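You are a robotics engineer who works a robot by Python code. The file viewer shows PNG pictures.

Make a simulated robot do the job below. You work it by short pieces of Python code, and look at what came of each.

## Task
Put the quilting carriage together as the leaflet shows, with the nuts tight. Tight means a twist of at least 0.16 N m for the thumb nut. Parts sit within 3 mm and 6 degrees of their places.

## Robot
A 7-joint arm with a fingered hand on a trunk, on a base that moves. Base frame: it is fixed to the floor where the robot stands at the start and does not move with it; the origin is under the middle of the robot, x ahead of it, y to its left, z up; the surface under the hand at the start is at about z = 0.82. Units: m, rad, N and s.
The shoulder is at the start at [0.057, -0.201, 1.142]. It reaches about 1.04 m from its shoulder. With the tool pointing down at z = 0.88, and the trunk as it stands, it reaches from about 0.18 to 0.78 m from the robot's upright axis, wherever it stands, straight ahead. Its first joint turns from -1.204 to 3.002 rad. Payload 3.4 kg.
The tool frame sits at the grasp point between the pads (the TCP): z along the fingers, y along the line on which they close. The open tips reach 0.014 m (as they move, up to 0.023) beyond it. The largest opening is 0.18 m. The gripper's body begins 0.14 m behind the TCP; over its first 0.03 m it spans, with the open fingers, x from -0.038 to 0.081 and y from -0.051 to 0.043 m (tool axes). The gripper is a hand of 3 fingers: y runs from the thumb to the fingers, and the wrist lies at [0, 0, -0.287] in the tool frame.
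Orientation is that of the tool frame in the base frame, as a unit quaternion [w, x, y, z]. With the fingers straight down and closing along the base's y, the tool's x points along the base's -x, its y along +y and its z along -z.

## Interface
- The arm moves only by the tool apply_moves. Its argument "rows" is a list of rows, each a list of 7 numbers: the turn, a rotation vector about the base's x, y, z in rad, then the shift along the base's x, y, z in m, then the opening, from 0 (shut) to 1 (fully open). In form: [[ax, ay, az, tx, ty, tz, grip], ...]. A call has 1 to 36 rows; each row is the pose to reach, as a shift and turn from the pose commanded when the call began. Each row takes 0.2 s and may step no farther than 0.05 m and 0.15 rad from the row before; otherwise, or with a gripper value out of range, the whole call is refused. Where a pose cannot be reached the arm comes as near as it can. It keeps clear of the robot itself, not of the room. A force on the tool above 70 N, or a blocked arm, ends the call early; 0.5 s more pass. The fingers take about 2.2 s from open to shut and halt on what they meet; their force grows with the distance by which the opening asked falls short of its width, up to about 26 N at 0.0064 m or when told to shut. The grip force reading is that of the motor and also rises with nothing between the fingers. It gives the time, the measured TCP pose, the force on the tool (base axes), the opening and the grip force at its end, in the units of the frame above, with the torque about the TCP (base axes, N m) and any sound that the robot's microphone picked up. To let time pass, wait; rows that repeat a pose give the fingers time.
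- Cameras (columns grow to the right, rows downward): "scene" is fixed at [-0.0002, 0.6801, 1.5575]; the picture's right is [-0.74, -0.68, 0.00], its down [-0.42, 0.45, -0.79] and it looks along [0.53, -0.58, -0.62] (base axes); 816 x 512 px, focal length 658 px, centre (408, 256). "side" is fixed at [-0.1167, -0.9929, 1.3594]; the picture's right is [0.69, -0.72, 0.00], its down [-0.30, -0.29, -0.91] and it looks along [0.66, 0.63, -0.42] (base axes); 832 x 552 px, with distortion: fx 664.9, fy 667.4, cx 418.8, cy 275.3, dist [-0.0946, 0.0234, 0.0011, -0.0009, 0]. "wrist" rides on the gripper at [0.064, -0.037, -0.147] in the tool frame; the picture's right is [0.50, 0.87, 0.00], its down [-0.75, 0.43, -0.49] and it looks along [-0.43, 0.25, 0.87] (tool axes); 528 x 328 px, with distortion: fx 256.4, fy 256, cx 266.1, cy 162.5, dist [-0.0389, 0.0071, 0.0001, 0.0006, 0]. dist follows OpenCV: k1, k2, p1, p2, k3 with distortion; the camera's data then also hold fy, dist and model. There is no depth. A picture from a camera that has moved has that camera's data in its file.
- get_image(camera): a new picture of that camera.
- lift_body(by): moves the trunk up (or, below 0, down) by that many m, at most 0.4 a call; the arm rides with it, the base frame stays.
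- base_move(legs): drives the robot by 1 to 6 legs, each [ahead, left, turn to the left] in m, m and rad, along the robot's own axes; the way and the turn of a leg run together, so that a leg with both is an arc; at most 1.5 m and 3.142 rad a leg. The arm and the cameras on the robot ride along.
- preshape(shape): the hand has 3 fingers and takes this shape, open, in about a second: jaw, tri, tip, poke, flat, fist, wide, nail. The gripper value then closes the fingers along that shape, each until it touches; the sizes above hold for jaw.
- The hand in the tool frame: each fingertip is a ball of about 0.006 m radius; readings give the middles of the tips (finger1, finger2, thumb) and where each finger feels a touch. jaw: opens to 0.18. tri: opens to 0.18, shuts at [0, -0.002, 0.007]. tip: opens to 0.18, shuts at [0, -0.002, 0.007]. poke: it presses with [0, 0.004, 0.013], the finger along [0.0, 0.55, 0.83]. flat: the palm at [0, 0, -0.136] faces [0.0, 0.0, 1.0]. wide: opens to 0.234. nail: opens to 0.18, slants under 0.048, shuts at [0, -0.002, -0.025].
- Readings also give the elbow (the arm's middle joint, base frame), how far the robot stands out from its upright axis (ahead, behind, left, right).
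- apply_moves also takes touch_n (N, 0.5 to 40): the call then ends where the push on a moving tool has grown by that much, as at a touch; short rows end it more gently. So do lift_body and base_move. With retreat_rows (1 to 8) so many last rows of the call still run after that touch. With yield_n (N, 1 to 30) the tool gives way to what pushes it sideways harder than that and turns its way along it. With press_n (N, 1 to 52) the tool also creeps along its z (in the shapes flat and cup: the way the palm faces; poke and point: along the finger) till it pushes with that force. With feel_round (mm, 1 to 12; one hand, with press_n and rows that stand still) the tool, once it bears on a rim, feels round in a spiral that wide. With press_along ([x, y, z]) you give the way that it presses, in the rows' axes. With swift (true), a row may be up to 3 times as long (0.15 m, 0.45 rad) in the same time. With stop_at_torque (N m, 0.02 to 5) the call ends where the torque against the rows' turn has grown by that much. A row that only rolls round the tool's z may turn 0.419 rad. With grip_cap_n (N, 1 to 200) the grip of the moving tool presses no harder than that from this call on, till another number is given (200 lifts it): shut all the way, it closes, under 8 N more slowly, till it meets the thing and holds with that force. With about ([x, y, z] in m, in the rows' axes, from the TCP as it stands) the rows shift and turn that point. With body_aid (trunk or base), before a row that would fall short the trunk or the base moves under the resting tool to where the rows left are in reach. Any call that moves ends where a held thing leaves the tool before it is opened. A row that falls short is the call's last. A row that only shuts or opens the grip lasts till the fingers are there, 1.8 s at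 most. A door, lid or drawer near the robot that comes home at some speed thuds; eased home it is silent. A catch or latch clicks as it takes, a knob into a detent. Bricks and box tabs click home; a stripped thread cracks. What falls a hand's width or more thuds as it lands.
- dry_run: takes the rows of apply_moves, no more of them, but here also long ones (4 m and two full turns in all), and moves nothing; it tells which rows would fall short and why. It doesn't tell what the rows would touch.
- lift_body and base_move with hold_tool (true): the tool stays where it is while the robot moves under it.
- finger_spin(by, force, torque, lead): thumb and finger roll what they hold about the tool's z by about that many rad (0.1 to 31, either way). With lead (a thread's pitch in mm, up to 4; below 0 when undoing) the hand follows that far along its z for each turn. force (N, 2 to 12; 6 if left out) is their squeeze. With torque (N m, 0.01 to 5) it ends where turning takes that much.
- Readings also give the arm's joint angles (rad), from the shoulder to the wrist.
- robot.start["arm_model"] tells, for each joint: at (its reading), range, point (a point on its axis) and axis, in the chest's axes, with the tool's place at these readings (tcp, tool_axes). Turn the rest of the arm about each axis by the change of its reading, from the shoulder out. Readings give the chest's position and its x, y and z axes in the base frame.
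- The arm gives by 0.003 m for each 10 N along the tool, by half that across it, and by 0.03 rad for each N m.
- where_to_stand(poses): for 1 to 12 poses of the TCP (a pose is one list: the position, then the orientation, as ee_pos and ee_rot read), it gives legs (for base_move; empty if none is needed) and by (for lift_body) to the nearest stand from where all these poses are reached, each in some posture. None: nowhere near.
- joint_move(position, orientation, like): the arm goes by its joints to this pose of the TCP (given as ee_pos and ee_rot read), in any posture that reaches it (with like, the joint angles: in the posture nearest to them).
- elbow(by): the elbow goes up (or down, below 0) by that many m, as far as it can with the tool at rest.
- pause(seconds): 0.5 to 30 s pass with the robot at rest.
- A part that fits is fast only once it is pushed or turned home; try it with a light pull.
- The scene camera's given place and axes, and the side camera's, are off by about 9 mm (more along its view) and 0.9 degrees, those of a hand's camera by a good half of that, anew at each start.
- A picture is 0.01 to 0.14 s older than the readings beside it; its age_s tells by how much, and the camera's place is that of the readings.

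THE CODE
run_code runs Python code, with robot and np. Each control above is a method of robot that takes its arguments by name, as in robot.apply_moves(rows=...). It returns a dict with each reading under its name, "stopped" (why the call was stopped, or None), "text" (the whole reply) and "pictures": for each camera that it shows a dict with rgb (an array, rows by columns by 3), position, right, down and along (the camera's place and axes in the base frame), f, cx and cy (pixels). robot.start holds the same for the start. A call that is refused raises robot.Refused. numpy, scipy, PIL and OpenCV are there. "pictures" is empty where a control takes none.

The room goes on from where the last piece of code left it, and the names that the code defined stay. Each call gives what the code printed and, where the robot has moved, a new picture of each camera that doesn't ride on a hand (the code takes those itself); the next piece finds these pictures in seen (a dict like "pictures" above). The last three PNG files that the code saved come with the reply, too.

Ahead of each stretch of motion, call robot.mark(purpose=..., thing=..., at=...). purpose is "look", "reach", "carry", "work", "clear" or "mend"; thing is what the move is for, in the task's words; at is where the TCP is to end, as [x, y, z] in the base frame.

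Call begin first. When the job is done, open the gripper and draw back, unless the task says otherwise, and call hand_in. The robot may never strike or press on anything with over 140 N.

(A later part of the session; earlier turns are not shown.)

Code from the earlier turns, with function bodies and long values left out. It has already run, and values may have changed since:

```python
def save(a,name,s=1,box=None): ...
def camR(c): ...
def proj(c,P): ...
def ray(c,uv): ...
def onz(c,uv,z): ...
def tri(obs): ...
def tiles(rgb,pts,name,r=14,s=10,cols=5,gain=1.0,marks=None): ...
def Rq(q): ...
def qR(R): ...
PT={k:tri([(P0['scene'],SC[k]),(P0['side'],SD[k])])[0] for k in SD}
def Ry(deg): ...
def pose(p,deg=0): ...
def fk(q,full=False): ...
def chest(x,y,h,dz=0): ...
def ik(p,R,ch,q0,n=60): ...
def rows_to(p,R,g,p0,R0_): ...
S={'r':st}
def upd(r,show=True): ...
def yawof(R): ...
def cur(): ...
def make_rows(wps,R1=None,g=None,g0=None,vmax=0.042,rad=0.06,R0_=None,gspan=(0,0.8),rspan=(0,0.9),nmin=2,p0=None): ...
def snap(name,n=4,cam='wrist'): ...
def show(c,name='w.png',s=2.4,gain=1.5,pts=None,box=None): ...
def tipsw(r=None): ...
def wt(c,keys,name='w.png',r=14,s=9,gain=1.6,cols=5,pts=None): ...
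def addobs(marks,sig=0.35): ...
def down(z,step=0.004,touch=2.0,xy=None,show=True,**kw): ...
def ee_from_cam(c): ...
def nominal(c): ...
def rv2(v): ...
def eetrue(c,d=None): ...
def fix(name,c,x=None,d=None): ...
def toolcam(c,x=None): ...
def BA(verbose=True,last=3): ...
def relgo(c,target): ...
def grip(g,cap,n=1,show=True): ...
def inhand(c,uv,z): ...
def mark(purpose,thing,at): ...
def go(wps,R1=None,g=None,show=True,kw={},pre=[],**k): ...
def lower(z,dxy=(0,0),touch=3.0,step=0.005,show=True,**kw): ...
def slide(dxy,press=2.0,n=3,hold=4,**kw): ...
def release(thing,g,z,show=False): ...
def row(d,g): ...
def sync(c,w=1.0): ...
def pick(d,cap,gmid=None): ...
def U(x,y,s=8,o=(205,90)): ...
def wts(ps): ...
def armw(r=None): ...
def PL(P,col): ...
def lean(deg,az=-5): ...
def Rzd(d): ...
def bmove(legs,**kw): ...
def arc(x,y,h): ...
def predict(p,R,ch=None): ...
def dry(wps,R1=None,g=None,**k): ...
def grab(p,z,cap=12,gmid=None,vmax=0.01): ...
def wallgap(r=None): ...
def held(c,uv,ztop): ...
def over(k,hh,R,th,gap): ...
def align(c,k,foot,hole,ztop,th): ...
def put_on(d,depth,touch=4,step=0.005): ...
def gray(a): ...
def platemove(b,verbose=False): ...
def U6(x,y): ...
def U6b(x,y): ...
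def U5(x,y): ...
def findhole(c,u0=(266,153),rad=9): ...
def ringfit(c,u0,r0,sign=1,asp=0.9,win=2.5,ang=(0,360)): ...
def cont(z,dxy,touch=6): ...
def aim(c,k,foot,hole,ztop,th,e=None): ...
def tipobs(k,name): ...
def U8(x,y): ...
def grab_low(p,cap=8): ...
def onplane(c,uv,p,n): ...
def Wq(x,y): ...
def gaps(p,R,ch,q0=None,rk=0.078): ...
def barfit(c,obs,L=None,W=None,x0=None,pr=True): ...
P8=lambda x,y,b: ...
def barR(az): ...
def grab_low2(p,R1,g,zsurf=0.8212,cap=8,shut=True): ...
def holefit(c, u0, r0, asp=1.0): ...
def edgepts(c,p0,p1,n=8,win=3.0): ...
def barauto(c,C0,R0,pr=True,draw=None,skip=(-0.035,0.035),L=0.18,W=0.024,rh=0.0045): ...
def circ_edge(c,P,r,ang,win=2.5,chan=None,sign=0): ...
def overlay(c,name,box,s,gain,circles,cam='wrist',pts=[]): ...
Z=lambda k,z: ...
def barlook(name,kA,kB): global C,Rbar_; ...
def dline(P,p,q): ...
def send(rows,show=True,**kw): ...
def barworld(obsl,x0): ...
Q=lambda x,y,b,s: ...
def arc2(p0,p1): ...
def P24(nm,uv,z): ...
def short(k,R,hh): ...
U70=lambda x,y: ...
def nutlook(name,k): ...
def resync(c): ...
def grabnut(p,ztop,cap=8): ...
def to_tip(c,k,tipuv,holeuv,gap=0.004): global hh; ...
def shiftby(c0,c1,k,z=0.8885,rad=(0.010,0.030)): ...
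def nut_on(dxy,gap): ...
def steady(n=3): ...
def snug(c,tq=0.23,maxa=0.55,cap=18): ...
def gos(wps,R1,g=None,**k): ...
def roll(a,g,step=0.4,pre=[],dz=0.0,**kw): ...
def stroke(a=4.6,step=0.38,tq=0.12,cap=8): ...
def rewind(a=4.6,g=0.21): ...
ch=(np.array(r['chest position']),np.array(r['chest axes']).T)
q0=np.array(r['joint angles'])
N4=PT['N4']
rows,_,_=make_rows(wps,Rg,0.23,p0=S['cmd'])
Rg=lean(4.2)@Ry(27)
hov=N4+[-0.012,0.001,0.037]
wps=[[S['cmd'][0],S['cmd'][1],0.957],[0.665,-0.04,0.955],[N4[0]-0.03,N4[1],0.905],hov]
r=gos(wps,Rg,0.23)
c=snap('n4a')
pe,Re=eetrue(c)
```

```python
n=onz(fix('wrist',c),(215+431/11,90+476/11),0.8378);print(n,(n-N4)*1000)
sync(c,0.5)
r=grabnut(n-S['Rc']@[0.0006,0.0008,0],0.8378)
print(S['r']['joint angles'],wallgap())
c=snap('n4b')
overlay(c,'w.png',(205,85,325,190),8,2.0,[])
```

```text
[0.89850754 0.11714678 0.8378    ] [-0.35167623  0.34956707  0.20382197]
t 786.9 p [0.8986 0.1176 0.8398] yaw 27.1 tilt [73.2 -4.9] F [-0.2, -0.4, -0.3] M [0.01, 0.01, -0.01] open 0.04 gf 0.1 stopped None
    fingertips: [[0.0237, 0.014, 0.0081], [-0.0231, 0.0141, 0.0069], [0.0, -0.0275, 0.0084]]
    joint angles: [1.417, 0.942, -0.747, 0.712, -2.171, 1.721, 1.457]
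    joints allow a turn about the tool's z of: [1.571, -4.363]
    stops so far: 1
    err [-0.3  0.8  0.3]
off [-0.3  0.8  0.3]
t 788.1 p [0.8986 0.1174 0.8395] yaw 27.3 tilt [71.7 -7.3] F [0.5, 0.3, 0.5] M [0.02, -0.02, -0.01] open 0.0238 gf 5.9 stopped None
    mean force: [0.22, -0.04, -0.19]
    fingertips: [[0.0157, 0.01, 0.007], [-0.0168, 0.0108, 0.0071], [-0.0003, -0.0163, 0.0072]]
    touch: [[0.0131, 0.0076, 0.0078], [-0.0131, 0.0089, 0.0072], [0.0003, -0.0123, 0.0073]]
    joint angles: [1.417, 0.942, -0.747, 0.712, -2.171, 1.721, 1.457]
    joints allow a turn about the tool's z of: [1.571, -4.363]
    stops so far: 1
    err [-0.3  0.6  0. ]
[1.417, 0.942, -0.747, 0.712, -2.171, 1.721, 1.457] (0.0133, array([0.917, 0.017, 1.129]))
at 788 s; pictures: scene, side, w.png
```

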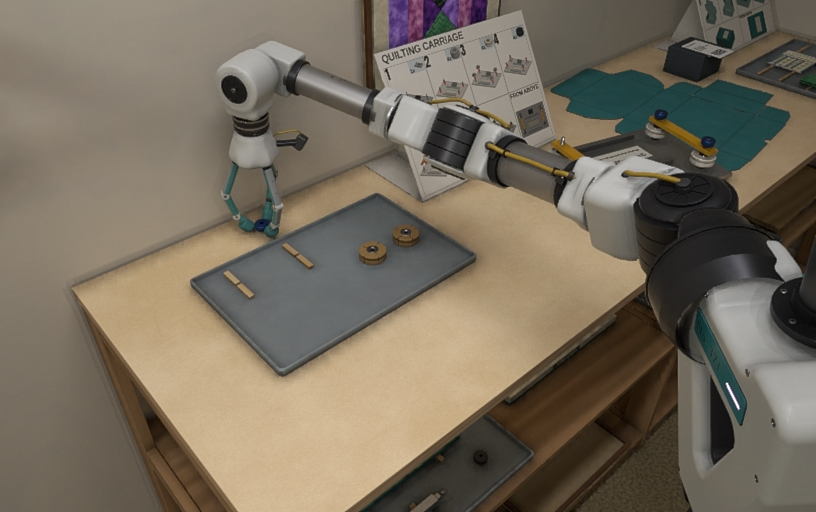

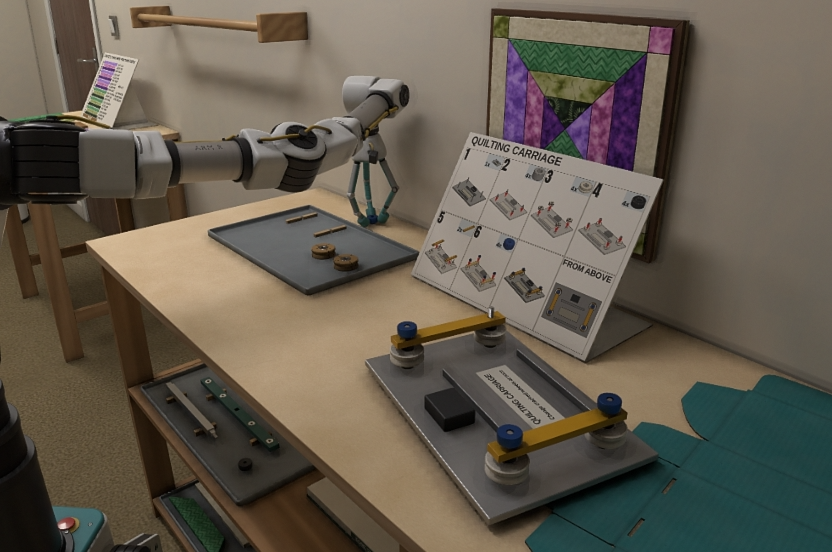

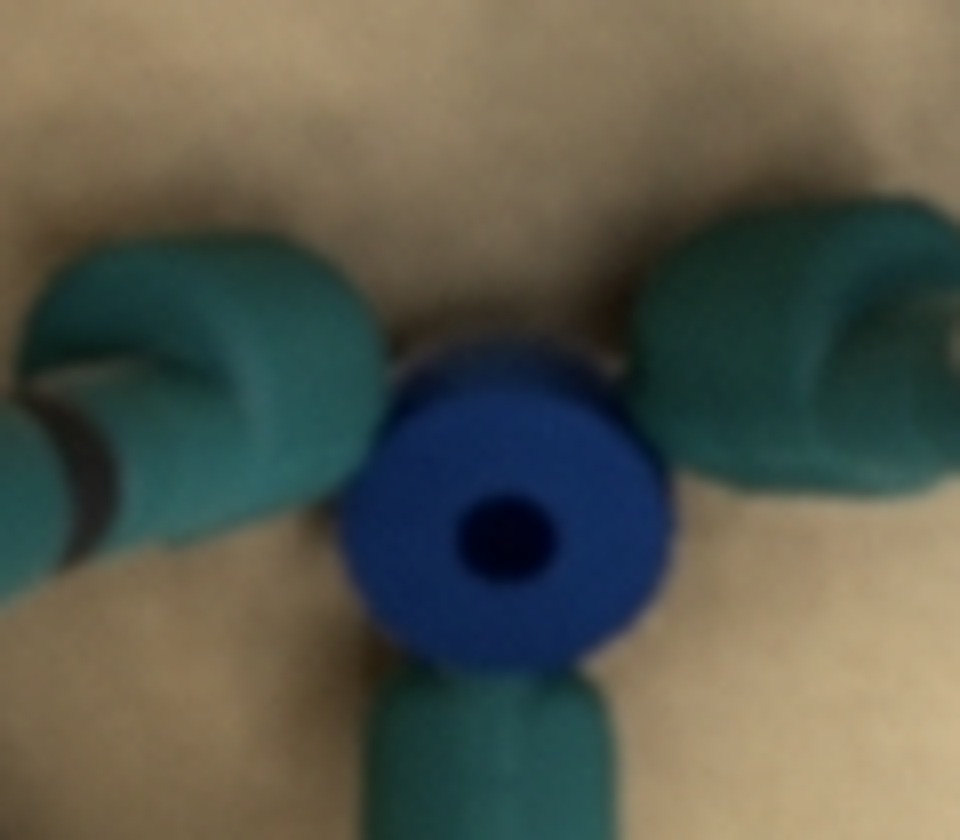

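```python
hh=held(c,U8(507,538),0.8378)
Rt=Rzd(100)@S['Rc'];t=short('T1',Rt,hh);print(t)
r=S['r'];ch=(np.array(r['chest position']),np.array(r['chest axes']).T)
print(gaps(PT['T1']+[0,0,0.002],Rt,ch,np.array([1.5,2.0,-1.4,1.2,-1.4,1.6,-0.8])))
p=S['cmd']
wps=[[p[0]-0.012,p[1],0.90],[0.66,-0.03,0.965],[t[0]-0.005,t[1]+0.07,0.962],t]
mark('carry','last blue thumb nut',list(PT['T1']+[0,0,0.009]))
r=gos(wps,Rt,None,vmax=0.038,rspan=(0.17,0.88))
if r:
    c=snap('n4c')
    pe,Re=eetrue(c)
    overlay(c,'w.png',(205,70,325,175),8,2.0,[(PT['T1'],0.003,(255,0,0)),(Z('T1',0.8875),0.0045,(0,255,255)),(pe+Re@hh,0.004,(255,255,255))])
```

```text
in hand [-0.2  2.4  1.6]
[ 0.60205771 -0.45209229  0.9404413 ]
('q', [1.24, 2.17, -1.49, 0.95, -1.11, 1.51, -1.13], 'e', np.float64(0.0), 'wall', 0.2505, 'leaf', np.float64(0.234), 'knuckle', np.float64(0.2473))
t 793.9 p [ 0.6041 -0.4531  0.9421] yaw 127.1 tilt [-8.2 73.3] F [0.0, 0.1, 0.0] M [0.03, 0.03, 0.01] open 0.0233 gf 7.8 stopped None
    fingertips: [[0.0157, 0.01, 0.007], [-0.0161, 0.0087, 0.0065], [-0.0003, -0.0163, 0.0072]]
    touch: [[0.0126, 0.0082, 0.0067], [-0.013, 0.0074, 0.0073], [0.0005, -0.0134, 0.007]]
    joint angles: [1.381, 2.197, -1.321, 1.004, -1.33, 1.682, -1.068]
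    joints allow a turn about the tool's z of: [4.189, -1.92]
    stops so far: 1
    err [ 2.  -1.   1.7]
    elbow [0.2631, -0.3532, 1.1964]
at 794 s; pictures: scene, side, w.png
```

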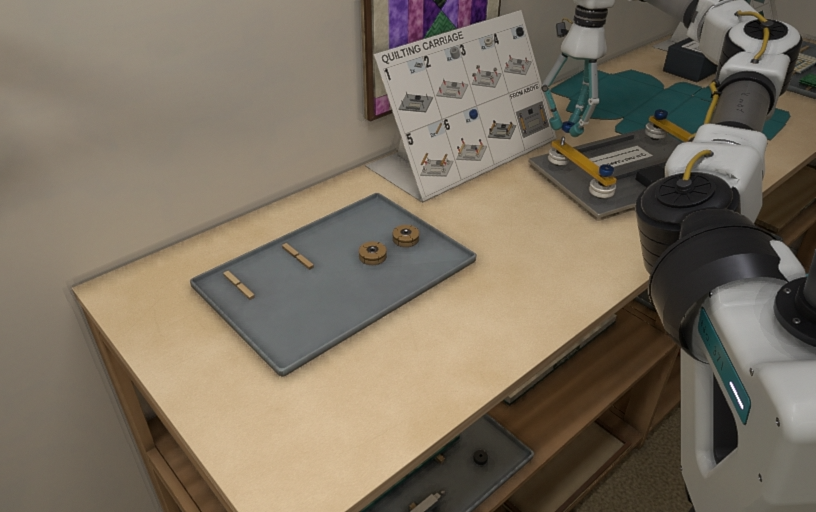

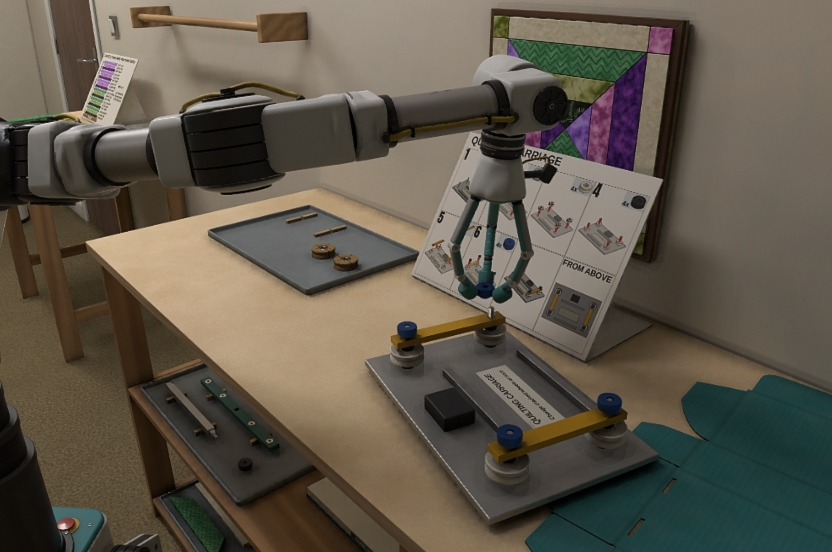

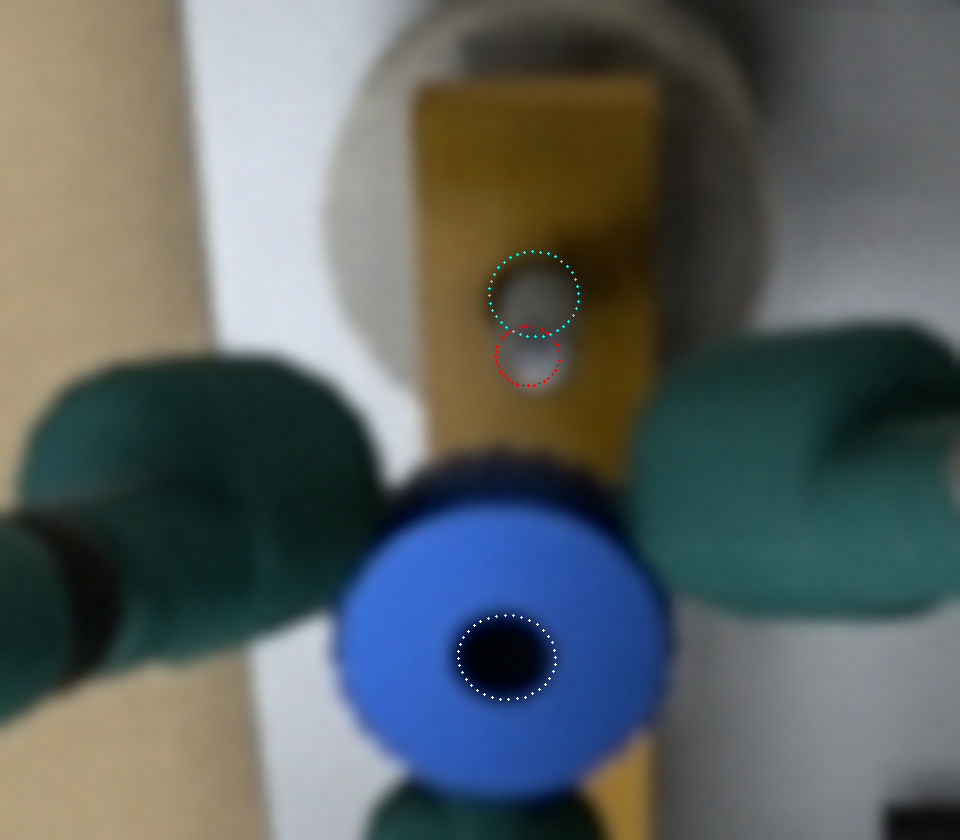

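```python
r=to_tip(c,'T1',U70(534,362),U70(503,656))
c=nutlook('n4d','T1')
```

```text
tip-PT [-0.3 -0.5  0. ] hh [-0.2  2.1  1.6] ee-cmd [ 1.8 -0.6  1.6] tilt [-8.  72.3]
t 795.1 p [ 0.6141 -0.4564  0.9268] yaw 127.1 tilt [-8.2 73.3] F [0.5, 0.4, 0.3] M [0.0, 0.04, -0.02] open 0.0236 gf 7.8 stopped None
    fingertips: [[0.0157, 0.01, 0.007], [-0.0163, 0.0101, 0.0053], [-0.0003, -0.0163, 0.0072]]
    touch: [[0.0138, 0.0079, 0.0067], [-0.0131, 0.0081, 0.0057], [0.0001, -0.0132, 0.0074]]
    joint angles: [1.391, 2.162, -1.354, 0.955, -1.332, 1.658, -1.089]
    joints allow a turn about the tool's z of: [4.189, -1.92]
    stops so far: 1
    err [-0.2  1.9  0.4]
nut bottom - tip [-0.6  2.1  4.2] ee-cmd [-0.6  2.1  0.2]
side crop 457 275
at 795 s; pictures: scene, side, w.png, s1.png
```

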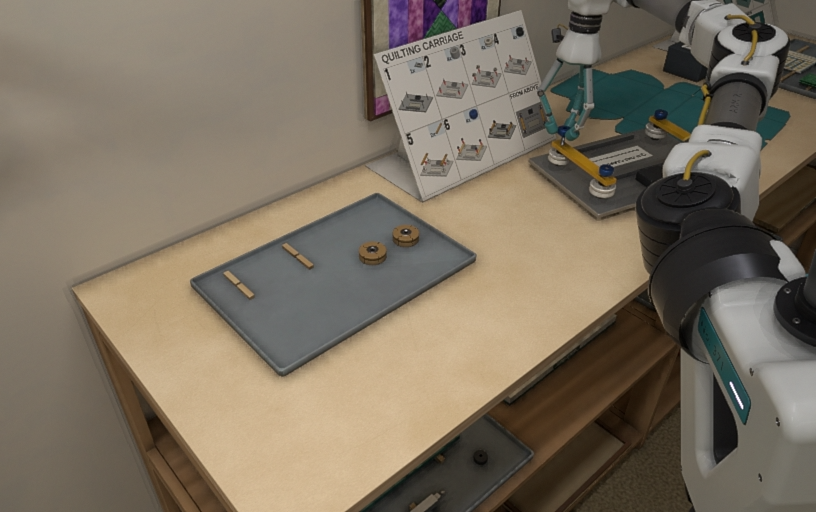

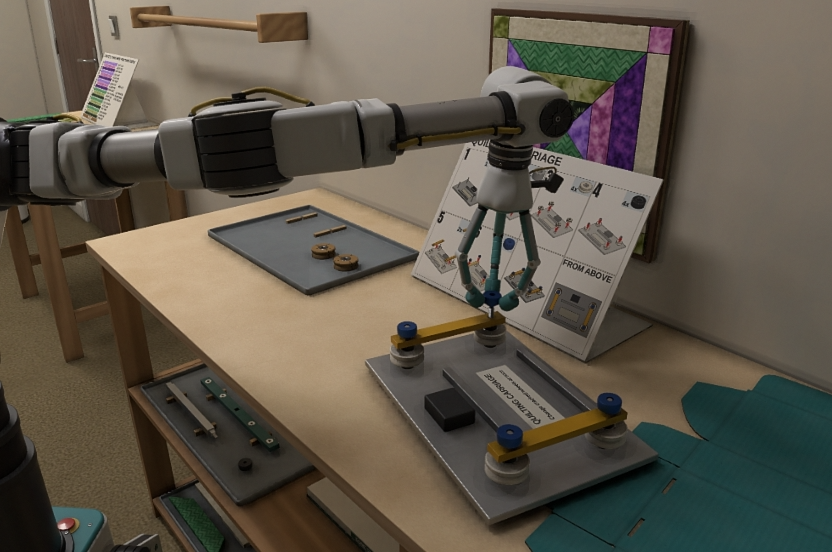

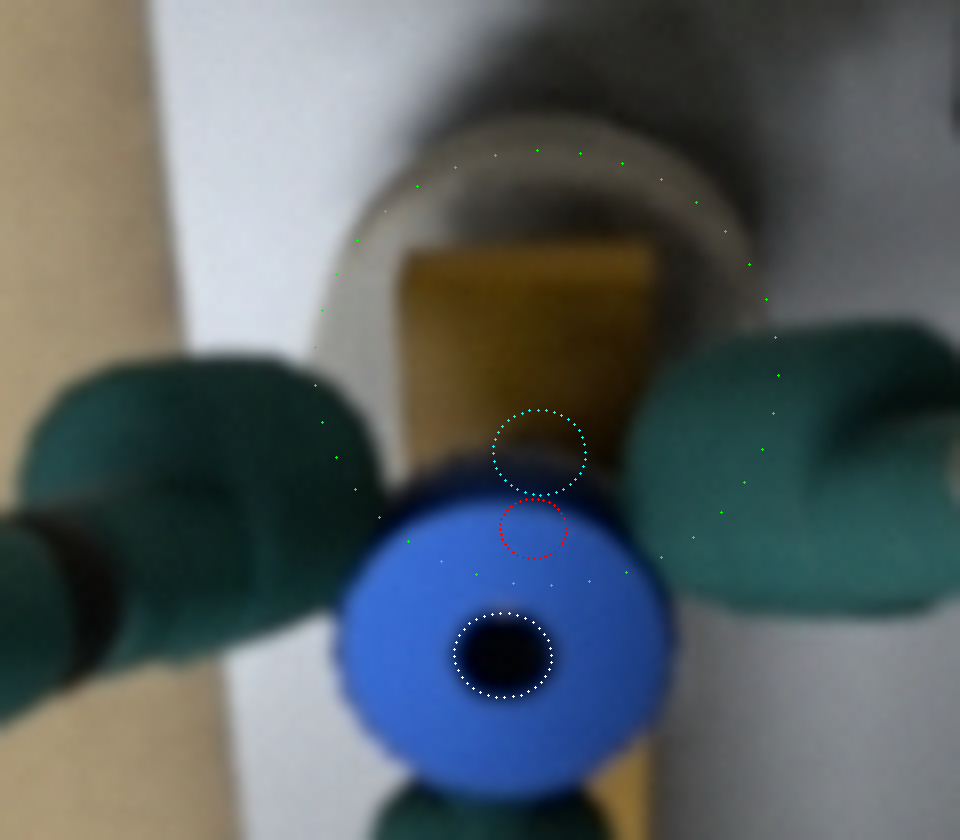

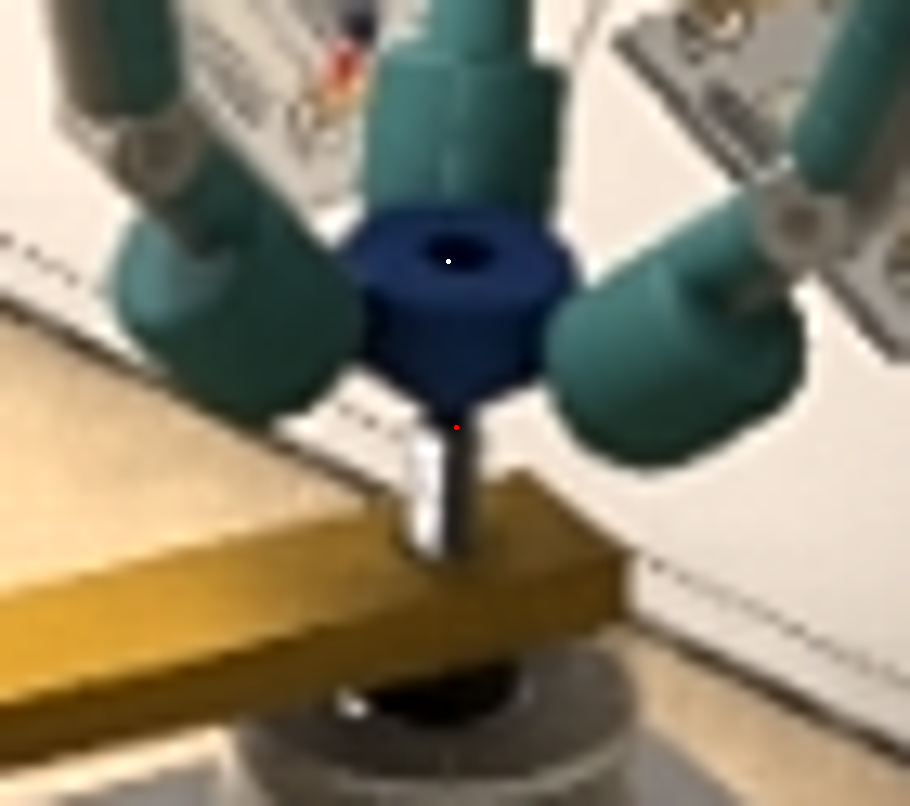

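```python
r=nut_on((0.0003,-0.0009),0.0042)
c=nutlook('n4e','T1')
```

```text
t 797.7 p [ 0.6133 -0.4586  0.9122] yaw 127.2 tilt [-9.2 71.5] F [-0.1, 2.0, 0.3] M [-0.02, -0.05, 0.02] open 0.0238 gf 7.9 stopped stopped in row 11: the force on the tool changed by as much as was asked; the commanded pose now lies on the row's line, as far along as the tool got
    fingertips: [[0.0151, 0.009, 0.0071], [-0.0162, 0.009, 0.0064], [0.0005, -0.0164, 0.0069]]
    touch: [[0.0131, 0.0079, 0.0072], [-0.0127, 0.0066, 0.0063], [-0.0002, -0.0124, 0.0073]]
    joint angles: [1.414, 2.162, -1.396, 0.965, -1.328, 1.63, -1.089]
    joints allow a turn about the tool's z of: [4.189, -1.92]
    stops so far: 1
    stopped in row 11: the force on the tool changed by as much as was asked; the commanded pose now lies on the row's line, as far along as the tool got
    err [-1.3  0.6  0. ]
past tip 10.4
nut bottom - tip [ -0.7  -0.7 -10.6] ee-cmd [-1.   0.2 -0.4]
side crop 457 275
at 798 s; pictures: scene, side, w.png, s1.png
```

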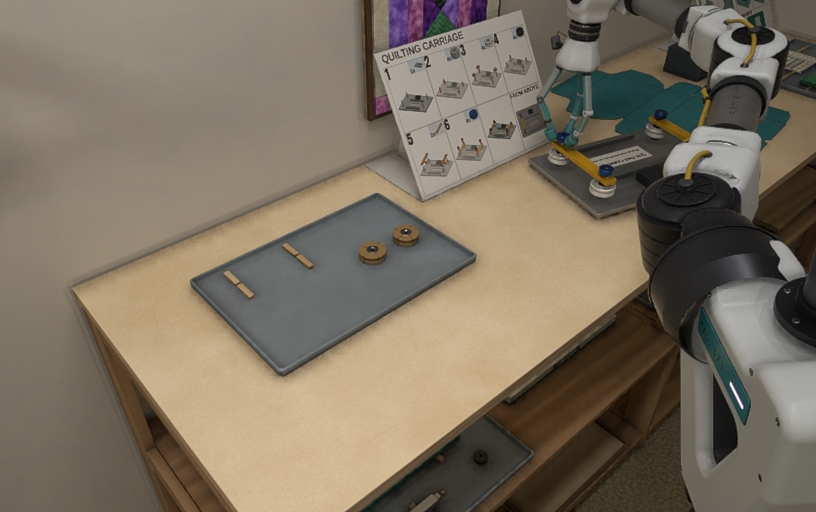

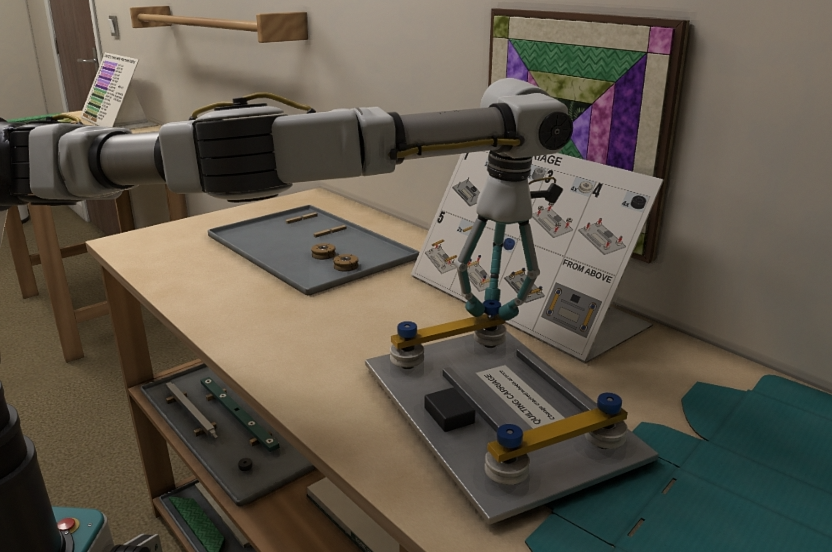

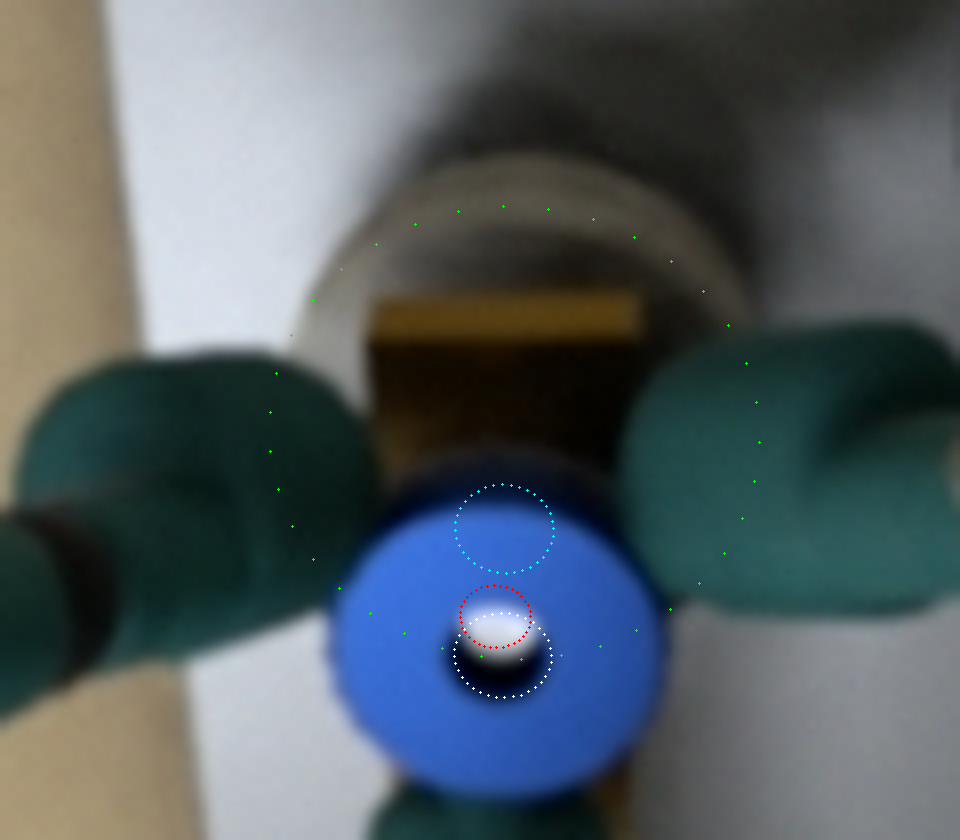

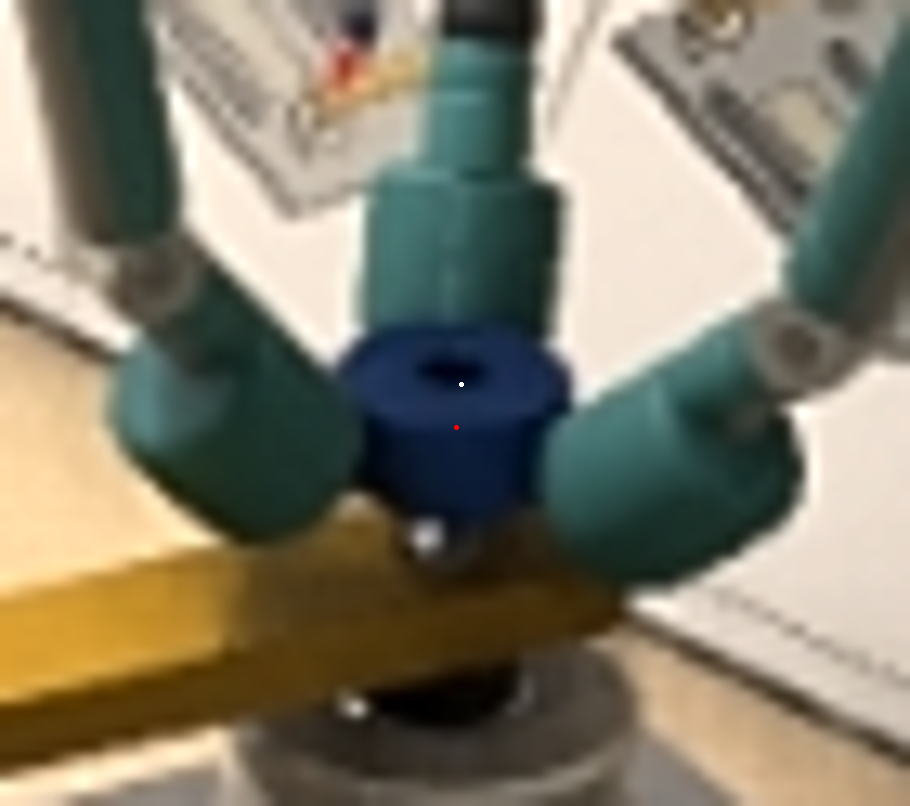

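```python
mark('work','last blue thumb nut',[0.6126,-0.4592,0.912])
S['cmd']=S['cmd']+0.3*(eetrue(c)[0]-S['cmd'])
r=go([[PT['T1'][0],PT['T1'][1],0.912]],Ry(192),g=0.21,g0=0.21,pre=[[0,0,0,0,0,0,0.21]],rspan=(0,1))
c=snap('n4f');pe,Re=eetrue(c);print(pe,(pe-S['cmd'])*1000)
overlay(c,'w.png',(205,85,325,190),8,2.0,[([PT['T1'][0],PT['T1'][1],0.9105],0.004,(255,255,255))])
```

```text
t 801.4 p [ 0.613  -0.4583  0.9118] yaw -168.1 tilt [-1.8 -2.2] F [0.2, -0.1, 0.8] M [0.01, -0.01, -0.01] open 0.0379 gf 0.1 stopped None
    fingertips: [[0.0215, 0.0137, 0.0061], [-0.0225, 0.0122, 0.0069], [-0.0001, -0.0245, 0.0061]]
    joint angles: [1.424, 2.192, -1.375, 1.059, -1.407, 1.607, -2.154]
    joints allow a turn about the tool's z of: [5.236, -0.698]
    stops so far: 1
    err [ 0.5  0.9 -0.2]
[ 0.61174924 -0.45905359  0.91217414] [-0.75164245  0.19098779  0.17414499]
at 801 s; pictures: scene, side, w.png
```

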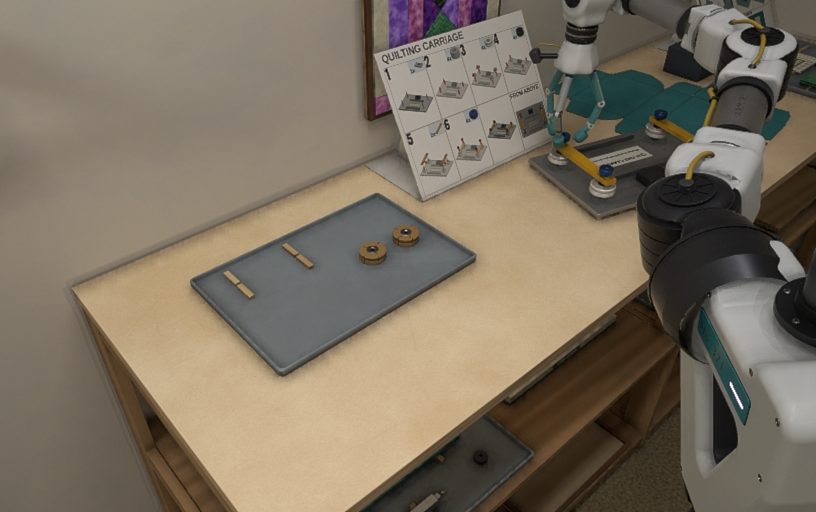

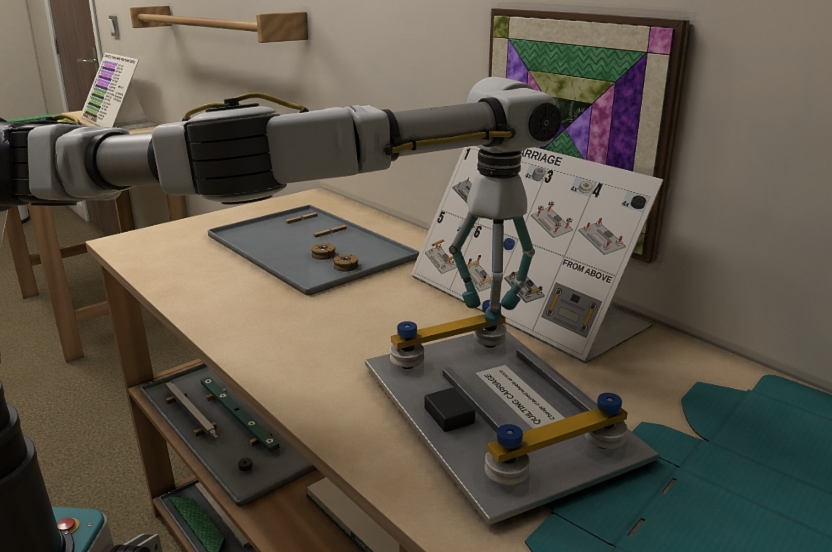

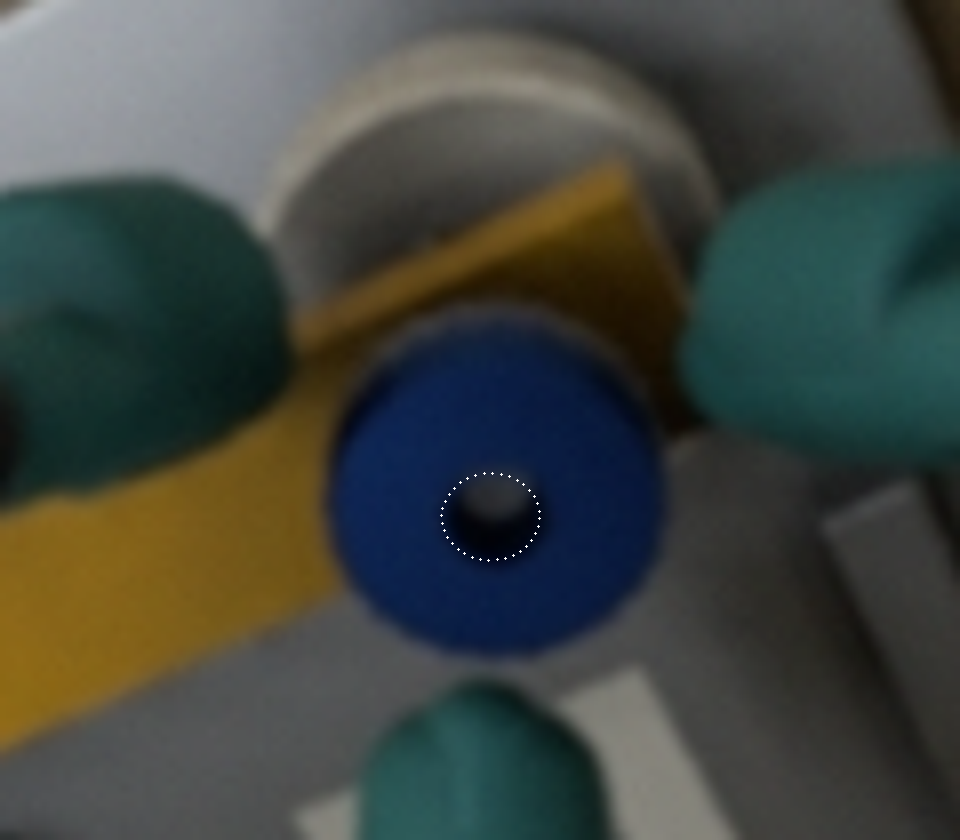

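```python
def stroke(a=4.6,step=0.38,tq=0.12,cap=8,dz0=0.0):
    zt=S['Rc'][:,2]
    n=int(np.ceil(abs(a)/step))+2;v=np.ones(n);v[0]=v[-1]=0.35;v[1]=v[-2]=0.75;u=np.cumsum(v)/v.sum()
    rows=[[0,0,0,0,0,0,0.0]]+[[float(x) for x in zt*a*f]+[0,0,float(-dz0-a*f*0.00125/(2*np.pi)),0.0] for f in u]
    y0=yawof(cur()[1])
    r=send(rows,grip_cap_n=cap,stop_at_torque=tq)
    t=np.radians((y0-yawof(cur()[1]))%360)
    if r['stopped']: S['Rc']=rv2(zt*t)@S['Rc']
    else: S['Rc']=rv2(zt*a)@S['Rc']
    print('turned',round(t,2));return t
tot=stroke(4.6,step=0.3,dz0=0.0005)
c=snap('n4g')
overlay(c,'w.png',(205,85,325,190),8,2.0,[])
```

```text
t 806.3 p [ 0.6114 -0.4598  0.9118] yaw -71.6 tilt [-1.2 -1.6] F [2.7, -1.9, 0.9] M [-0.04, -0.03, 0.03] open 0.0232 gf 7.8 stopped None
    fingertips: [[0.0155, 0.0103, 0.0061], [-0.0161, 0.0089, 0.0074], [-0.0004, -0.0166, 0.0066]]
    touch: [[0.0134, 0.0085, 0.0069], [-0.0117, 0.007, 0.0073], [0.0004, -0.0135, 0.0077]]
    joint angles: [1.168, 2.227, -1.452, 1.079, -1.131, 1.44, 2.405]
    joints allow a turn about the tool's z of: [0.698, -5.411]
    stops so far: 1
    err [-1.1 -0.6  1.2]
turned 4.6
at 806 s; pictures: scene, side, w.png
```

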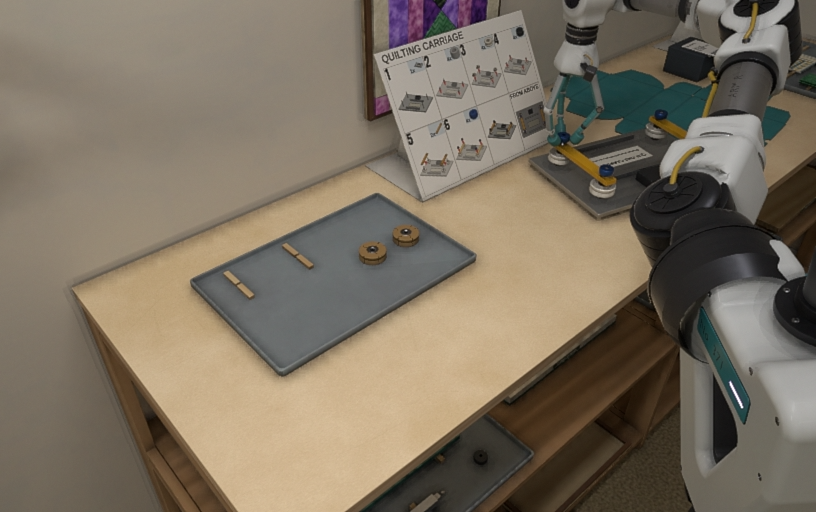

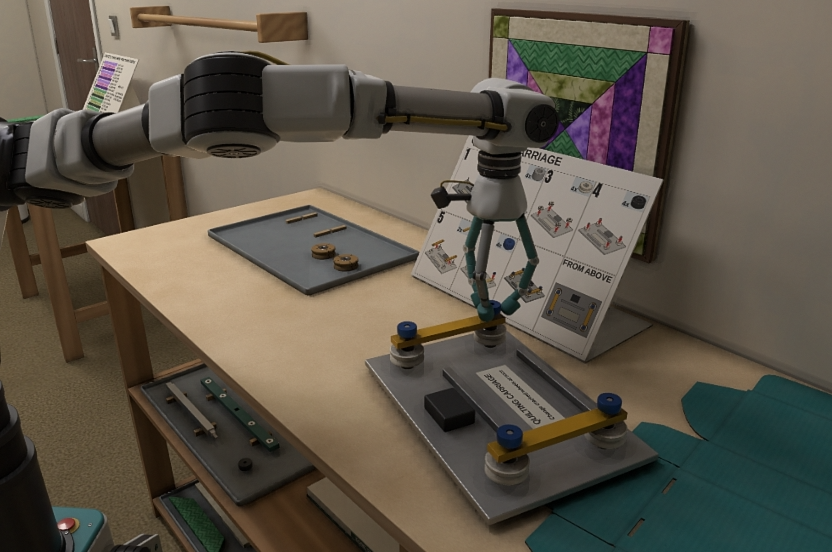

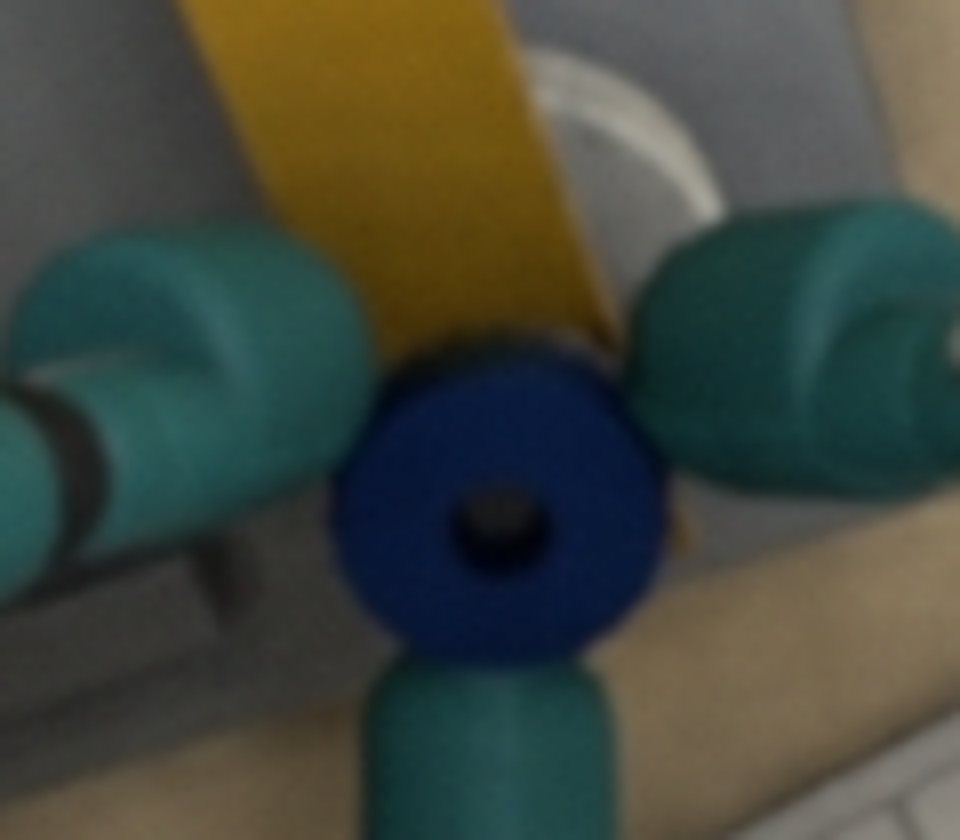

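```python
for i in range(2):
    r=rewind()
    if r['stopped']: break
    tot+=stroke()
    if S['r']['stopped']: break
print('total',tot)
c=snap('n4h')
overlay(c,'w.png',(205,85,325,190),8,2.0,[])
```

```text
t 810.6 p [ 0.6127 -0.4588  0.9117] yaw -168.1 tilt [-4.  -0.4] F [0.9, -0.3, 0.1] M [-0.01, 0.0, -0.06] open 0.0371 gf 0.0 stopped None
    fingertips: [[0.0219, 0.012, 0.0074], [-0.0213, 0.0128, 0.0078], [-0.0006, -0.0247, 0.0074]]
    joint angles: [1.428, 2.189, -1.384, 1.059, -1.407, 1.606, -2.154]
    joints allow a turn about the tool's z of: [5.236, -0.698]
    stops so far: 1
    err [0.2 0.4 1.1]
t 815.1 p [ 0.6127 -0.4587  0.9084] yaw -71.6 tilt [-3.5 -4.9] F [1.6, -2.0, -0.1] M [-0.05, -0.02, 0.0] open 0.0243 gf 8.7 stopped None
    fingertips: [[0.0161, 0.0101, 0.0076], [-0.0162, 0.0091, 0.0067], [0.0006, -0.0173, 0.0068]]
    touch: [[0.0122, 0.0082, 0.0073], [-0.0122, 0.0087, 0.007], [0.0002, -0.0132, 0.0069]]
    joint angles: [1.183, 2.224, -1.452, 1.082, -1.15, 1.443, 2.41]
    joints allow a turn about the tool's z of: [0.698, -5.411]
    stops so far: 1
    err [ 0.2  0.5 -1.3]
turned 4.6
t 819.5 p [ 0.6126 -0.4582  0.9085] yaw -167.8 tilt [1.8 2.2] F [-0.2, 0.4, -0.1] M [-0.01, 0.02, 0.01] open 0.0384 gf 0.1 stopped None
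    fingertips: [[0.0215, 0.0123, 0.0069], [-0.0216, 0.0129, 0.007], [-0.0003, -0.0249, 0.0066]]
    joint angles: [1.438, 2.192, -1.381, 1.059, -1.408, 1.607, -2.161]
    joints allow a turn about the tool's z of: [5.236, -0.698]
    stops so far: 1
    err [ 0.1  1.  -1.2]
t 823.7 p [ 0.6113 -0.4585  0.9082] yaw -71.4 tilt [-0.7 -4.4] F [1.2, -1.9, 0.2] M [-0.03, 0.02, 0.07] open 0.0239 gf 7.5 stopped None
    fingertips: [[0.0157, 0.0087, 0.0063], [-0.0147, 0.0093, 0.007], [-0.0001, -0.0185, 0.0072]]
    touch: [[0.013, 0.0072, 0.0067], [-0.0123, 0.0063, 0.0072], [-0.0008, -0.0147, 0.0071]]
    joint angles: [1.185, 2.225, -1.452, 1.079, -1.147, 1.443, 2.407]
    joints allow a turn about the tool's z of: [0.698, -5.411]
    stops so far: 1
    err [-1.2  0.7 -0.6]
turned 4.6
total 13.80045482220601
at 824 s; pictures: scene, side, w.png
```

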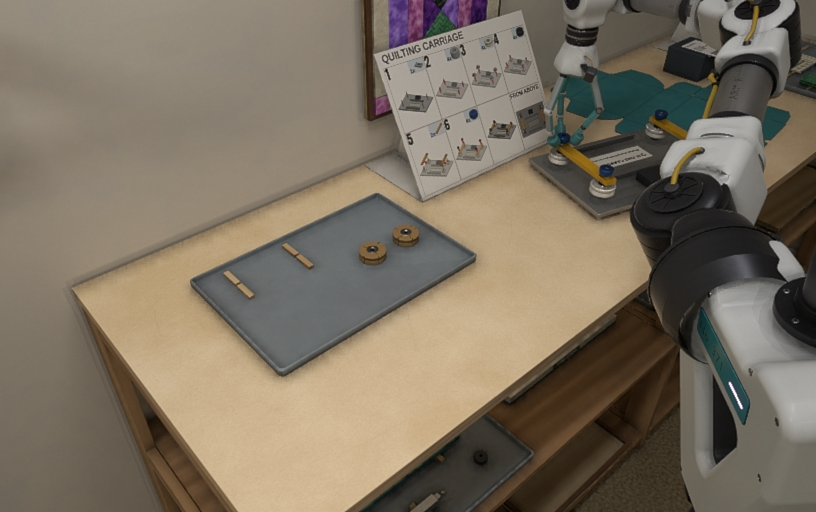

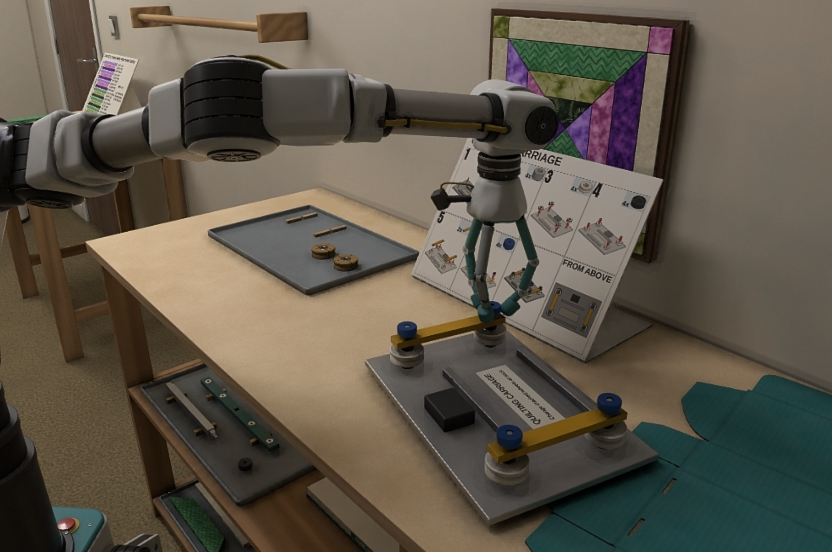

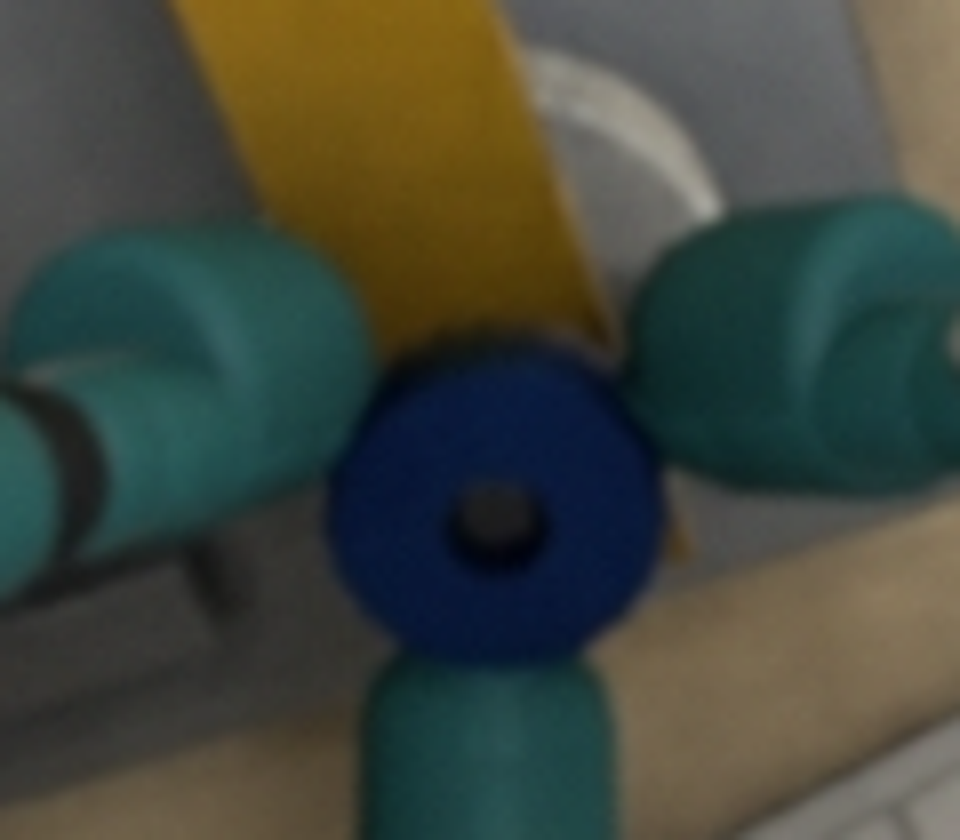

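```python
for i,(a,st) in enumerate([(4.6,0.38),(4.6,0.28)]):
    r=rewind()
    if r['stopped']: break
    tot+=stroke(a,step=st,tq=0.11)
    if S['r']['stopped']: break
print('total',tot)
c=snap('n4i')
overlay(c,'w.png',(205,85,325,190),8,2.0,[])
```

```text
t 828.1 p [ 0.6114 -0.4584  0.9103] yaw -168.1 tilt [2.  0.2] F [-0.1, -0.7, -1.1] M [-0.01, 0.0, 0.02] open 0.0369 gf 0.0 stopped None
    fingertips: [[0.0214, 0.0133, 0.0073], [-0.0206, 0.0127, 0.0065], [-0.0004, -0.0251, 0.0082]]
    joint angles: [1.435, 2.192, -1.386, 1.065, -1.41, 1.602, -2.15]
    joints allow a turn about the tool's z of: [5.236, -0.698]
    stops so far: 1
    err [-1.1  0.8  1.5]
t 832.3 p [ 0.6119 -0.4589  0.9079] yaw -71.5 tilt [-4.7 -6.5] F [1.1, -2.1, 0.5] M [-0.01, -0.03, 0.03] open 0.0245 gf 5.6 stopped None
    fingertips: [[0.0158, 0.0095, 0.0075], [-0.0156, 0.0092, 0.0063], [0.0007, -0.0181, 0.0067]]
    touch: [[0.0119, 0.0069, 0.0066], [-0.0125, 0.0072, 0.0074], [-0.0014, -0.0134, 0.0064]]
    joint angles: [1.192, 2.222, -1.45, 1.077, -1.157, 1.45, 2.41]
    joints allow a turn about the tool's z of: [0.698, -5.411]
    stops so far: 1
    err [-0.6  0.3  0.1]
turned 4.6
t 836.7 p [ 0.6114 -0.4587  0.9066] yaw -168.2 tilt [-4.  -0.4] F [-0.5, 0.4, -0.2] M [0.01, -0.02, 0.02] open 0.0359 gf 0.2 stopped None
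    fingertips: [[0.0212, 0.0132, 0.0081], [-0.0218, 0.012, 0.0067], [0.0006, -0.0249, 0.0084]]
    joint angles: [1.443, 2.185, -1.393, 1.059, -1.417, 1.606, -2.15]
    joints allow a turn about the tool's z of: [5.236, -0.698]
    stops so far: 1
    err [-1.1  0.5 -1.2]
t 841.8 p [ 0.6102 -0.4589  0.907 ] yaw -71.6 tilt [-5.1 -3.7] F [-0.3, -3.2, -0.6] M [0.0, -0.02, 0.05] open 0.024 gf 7.9 stopped None
    fingertips: [[0.0167, 0.0101, 0.0063], [-0.0164, 0.0089, 0.0063], [0.0, -0.0176, 0.0065]]
    touch: [[0.0117, 0.0078, 0.0069], [-0.0121, 0.0073, 0.0066], [0.0004, -0.0123, 0.0069]]
    joint angles: [1.192, 2.22, -1.454, 1.077, -1.155, 1.449, 2.409]
    joints allow a turn about the tool's z of: [0.698, -5.411]
    stops so far: 1
    err [-2.3  0.3  0.1]
turned 4.6
total 22.996224373053433
at 842 s; pictures: scene, side, w.png
```

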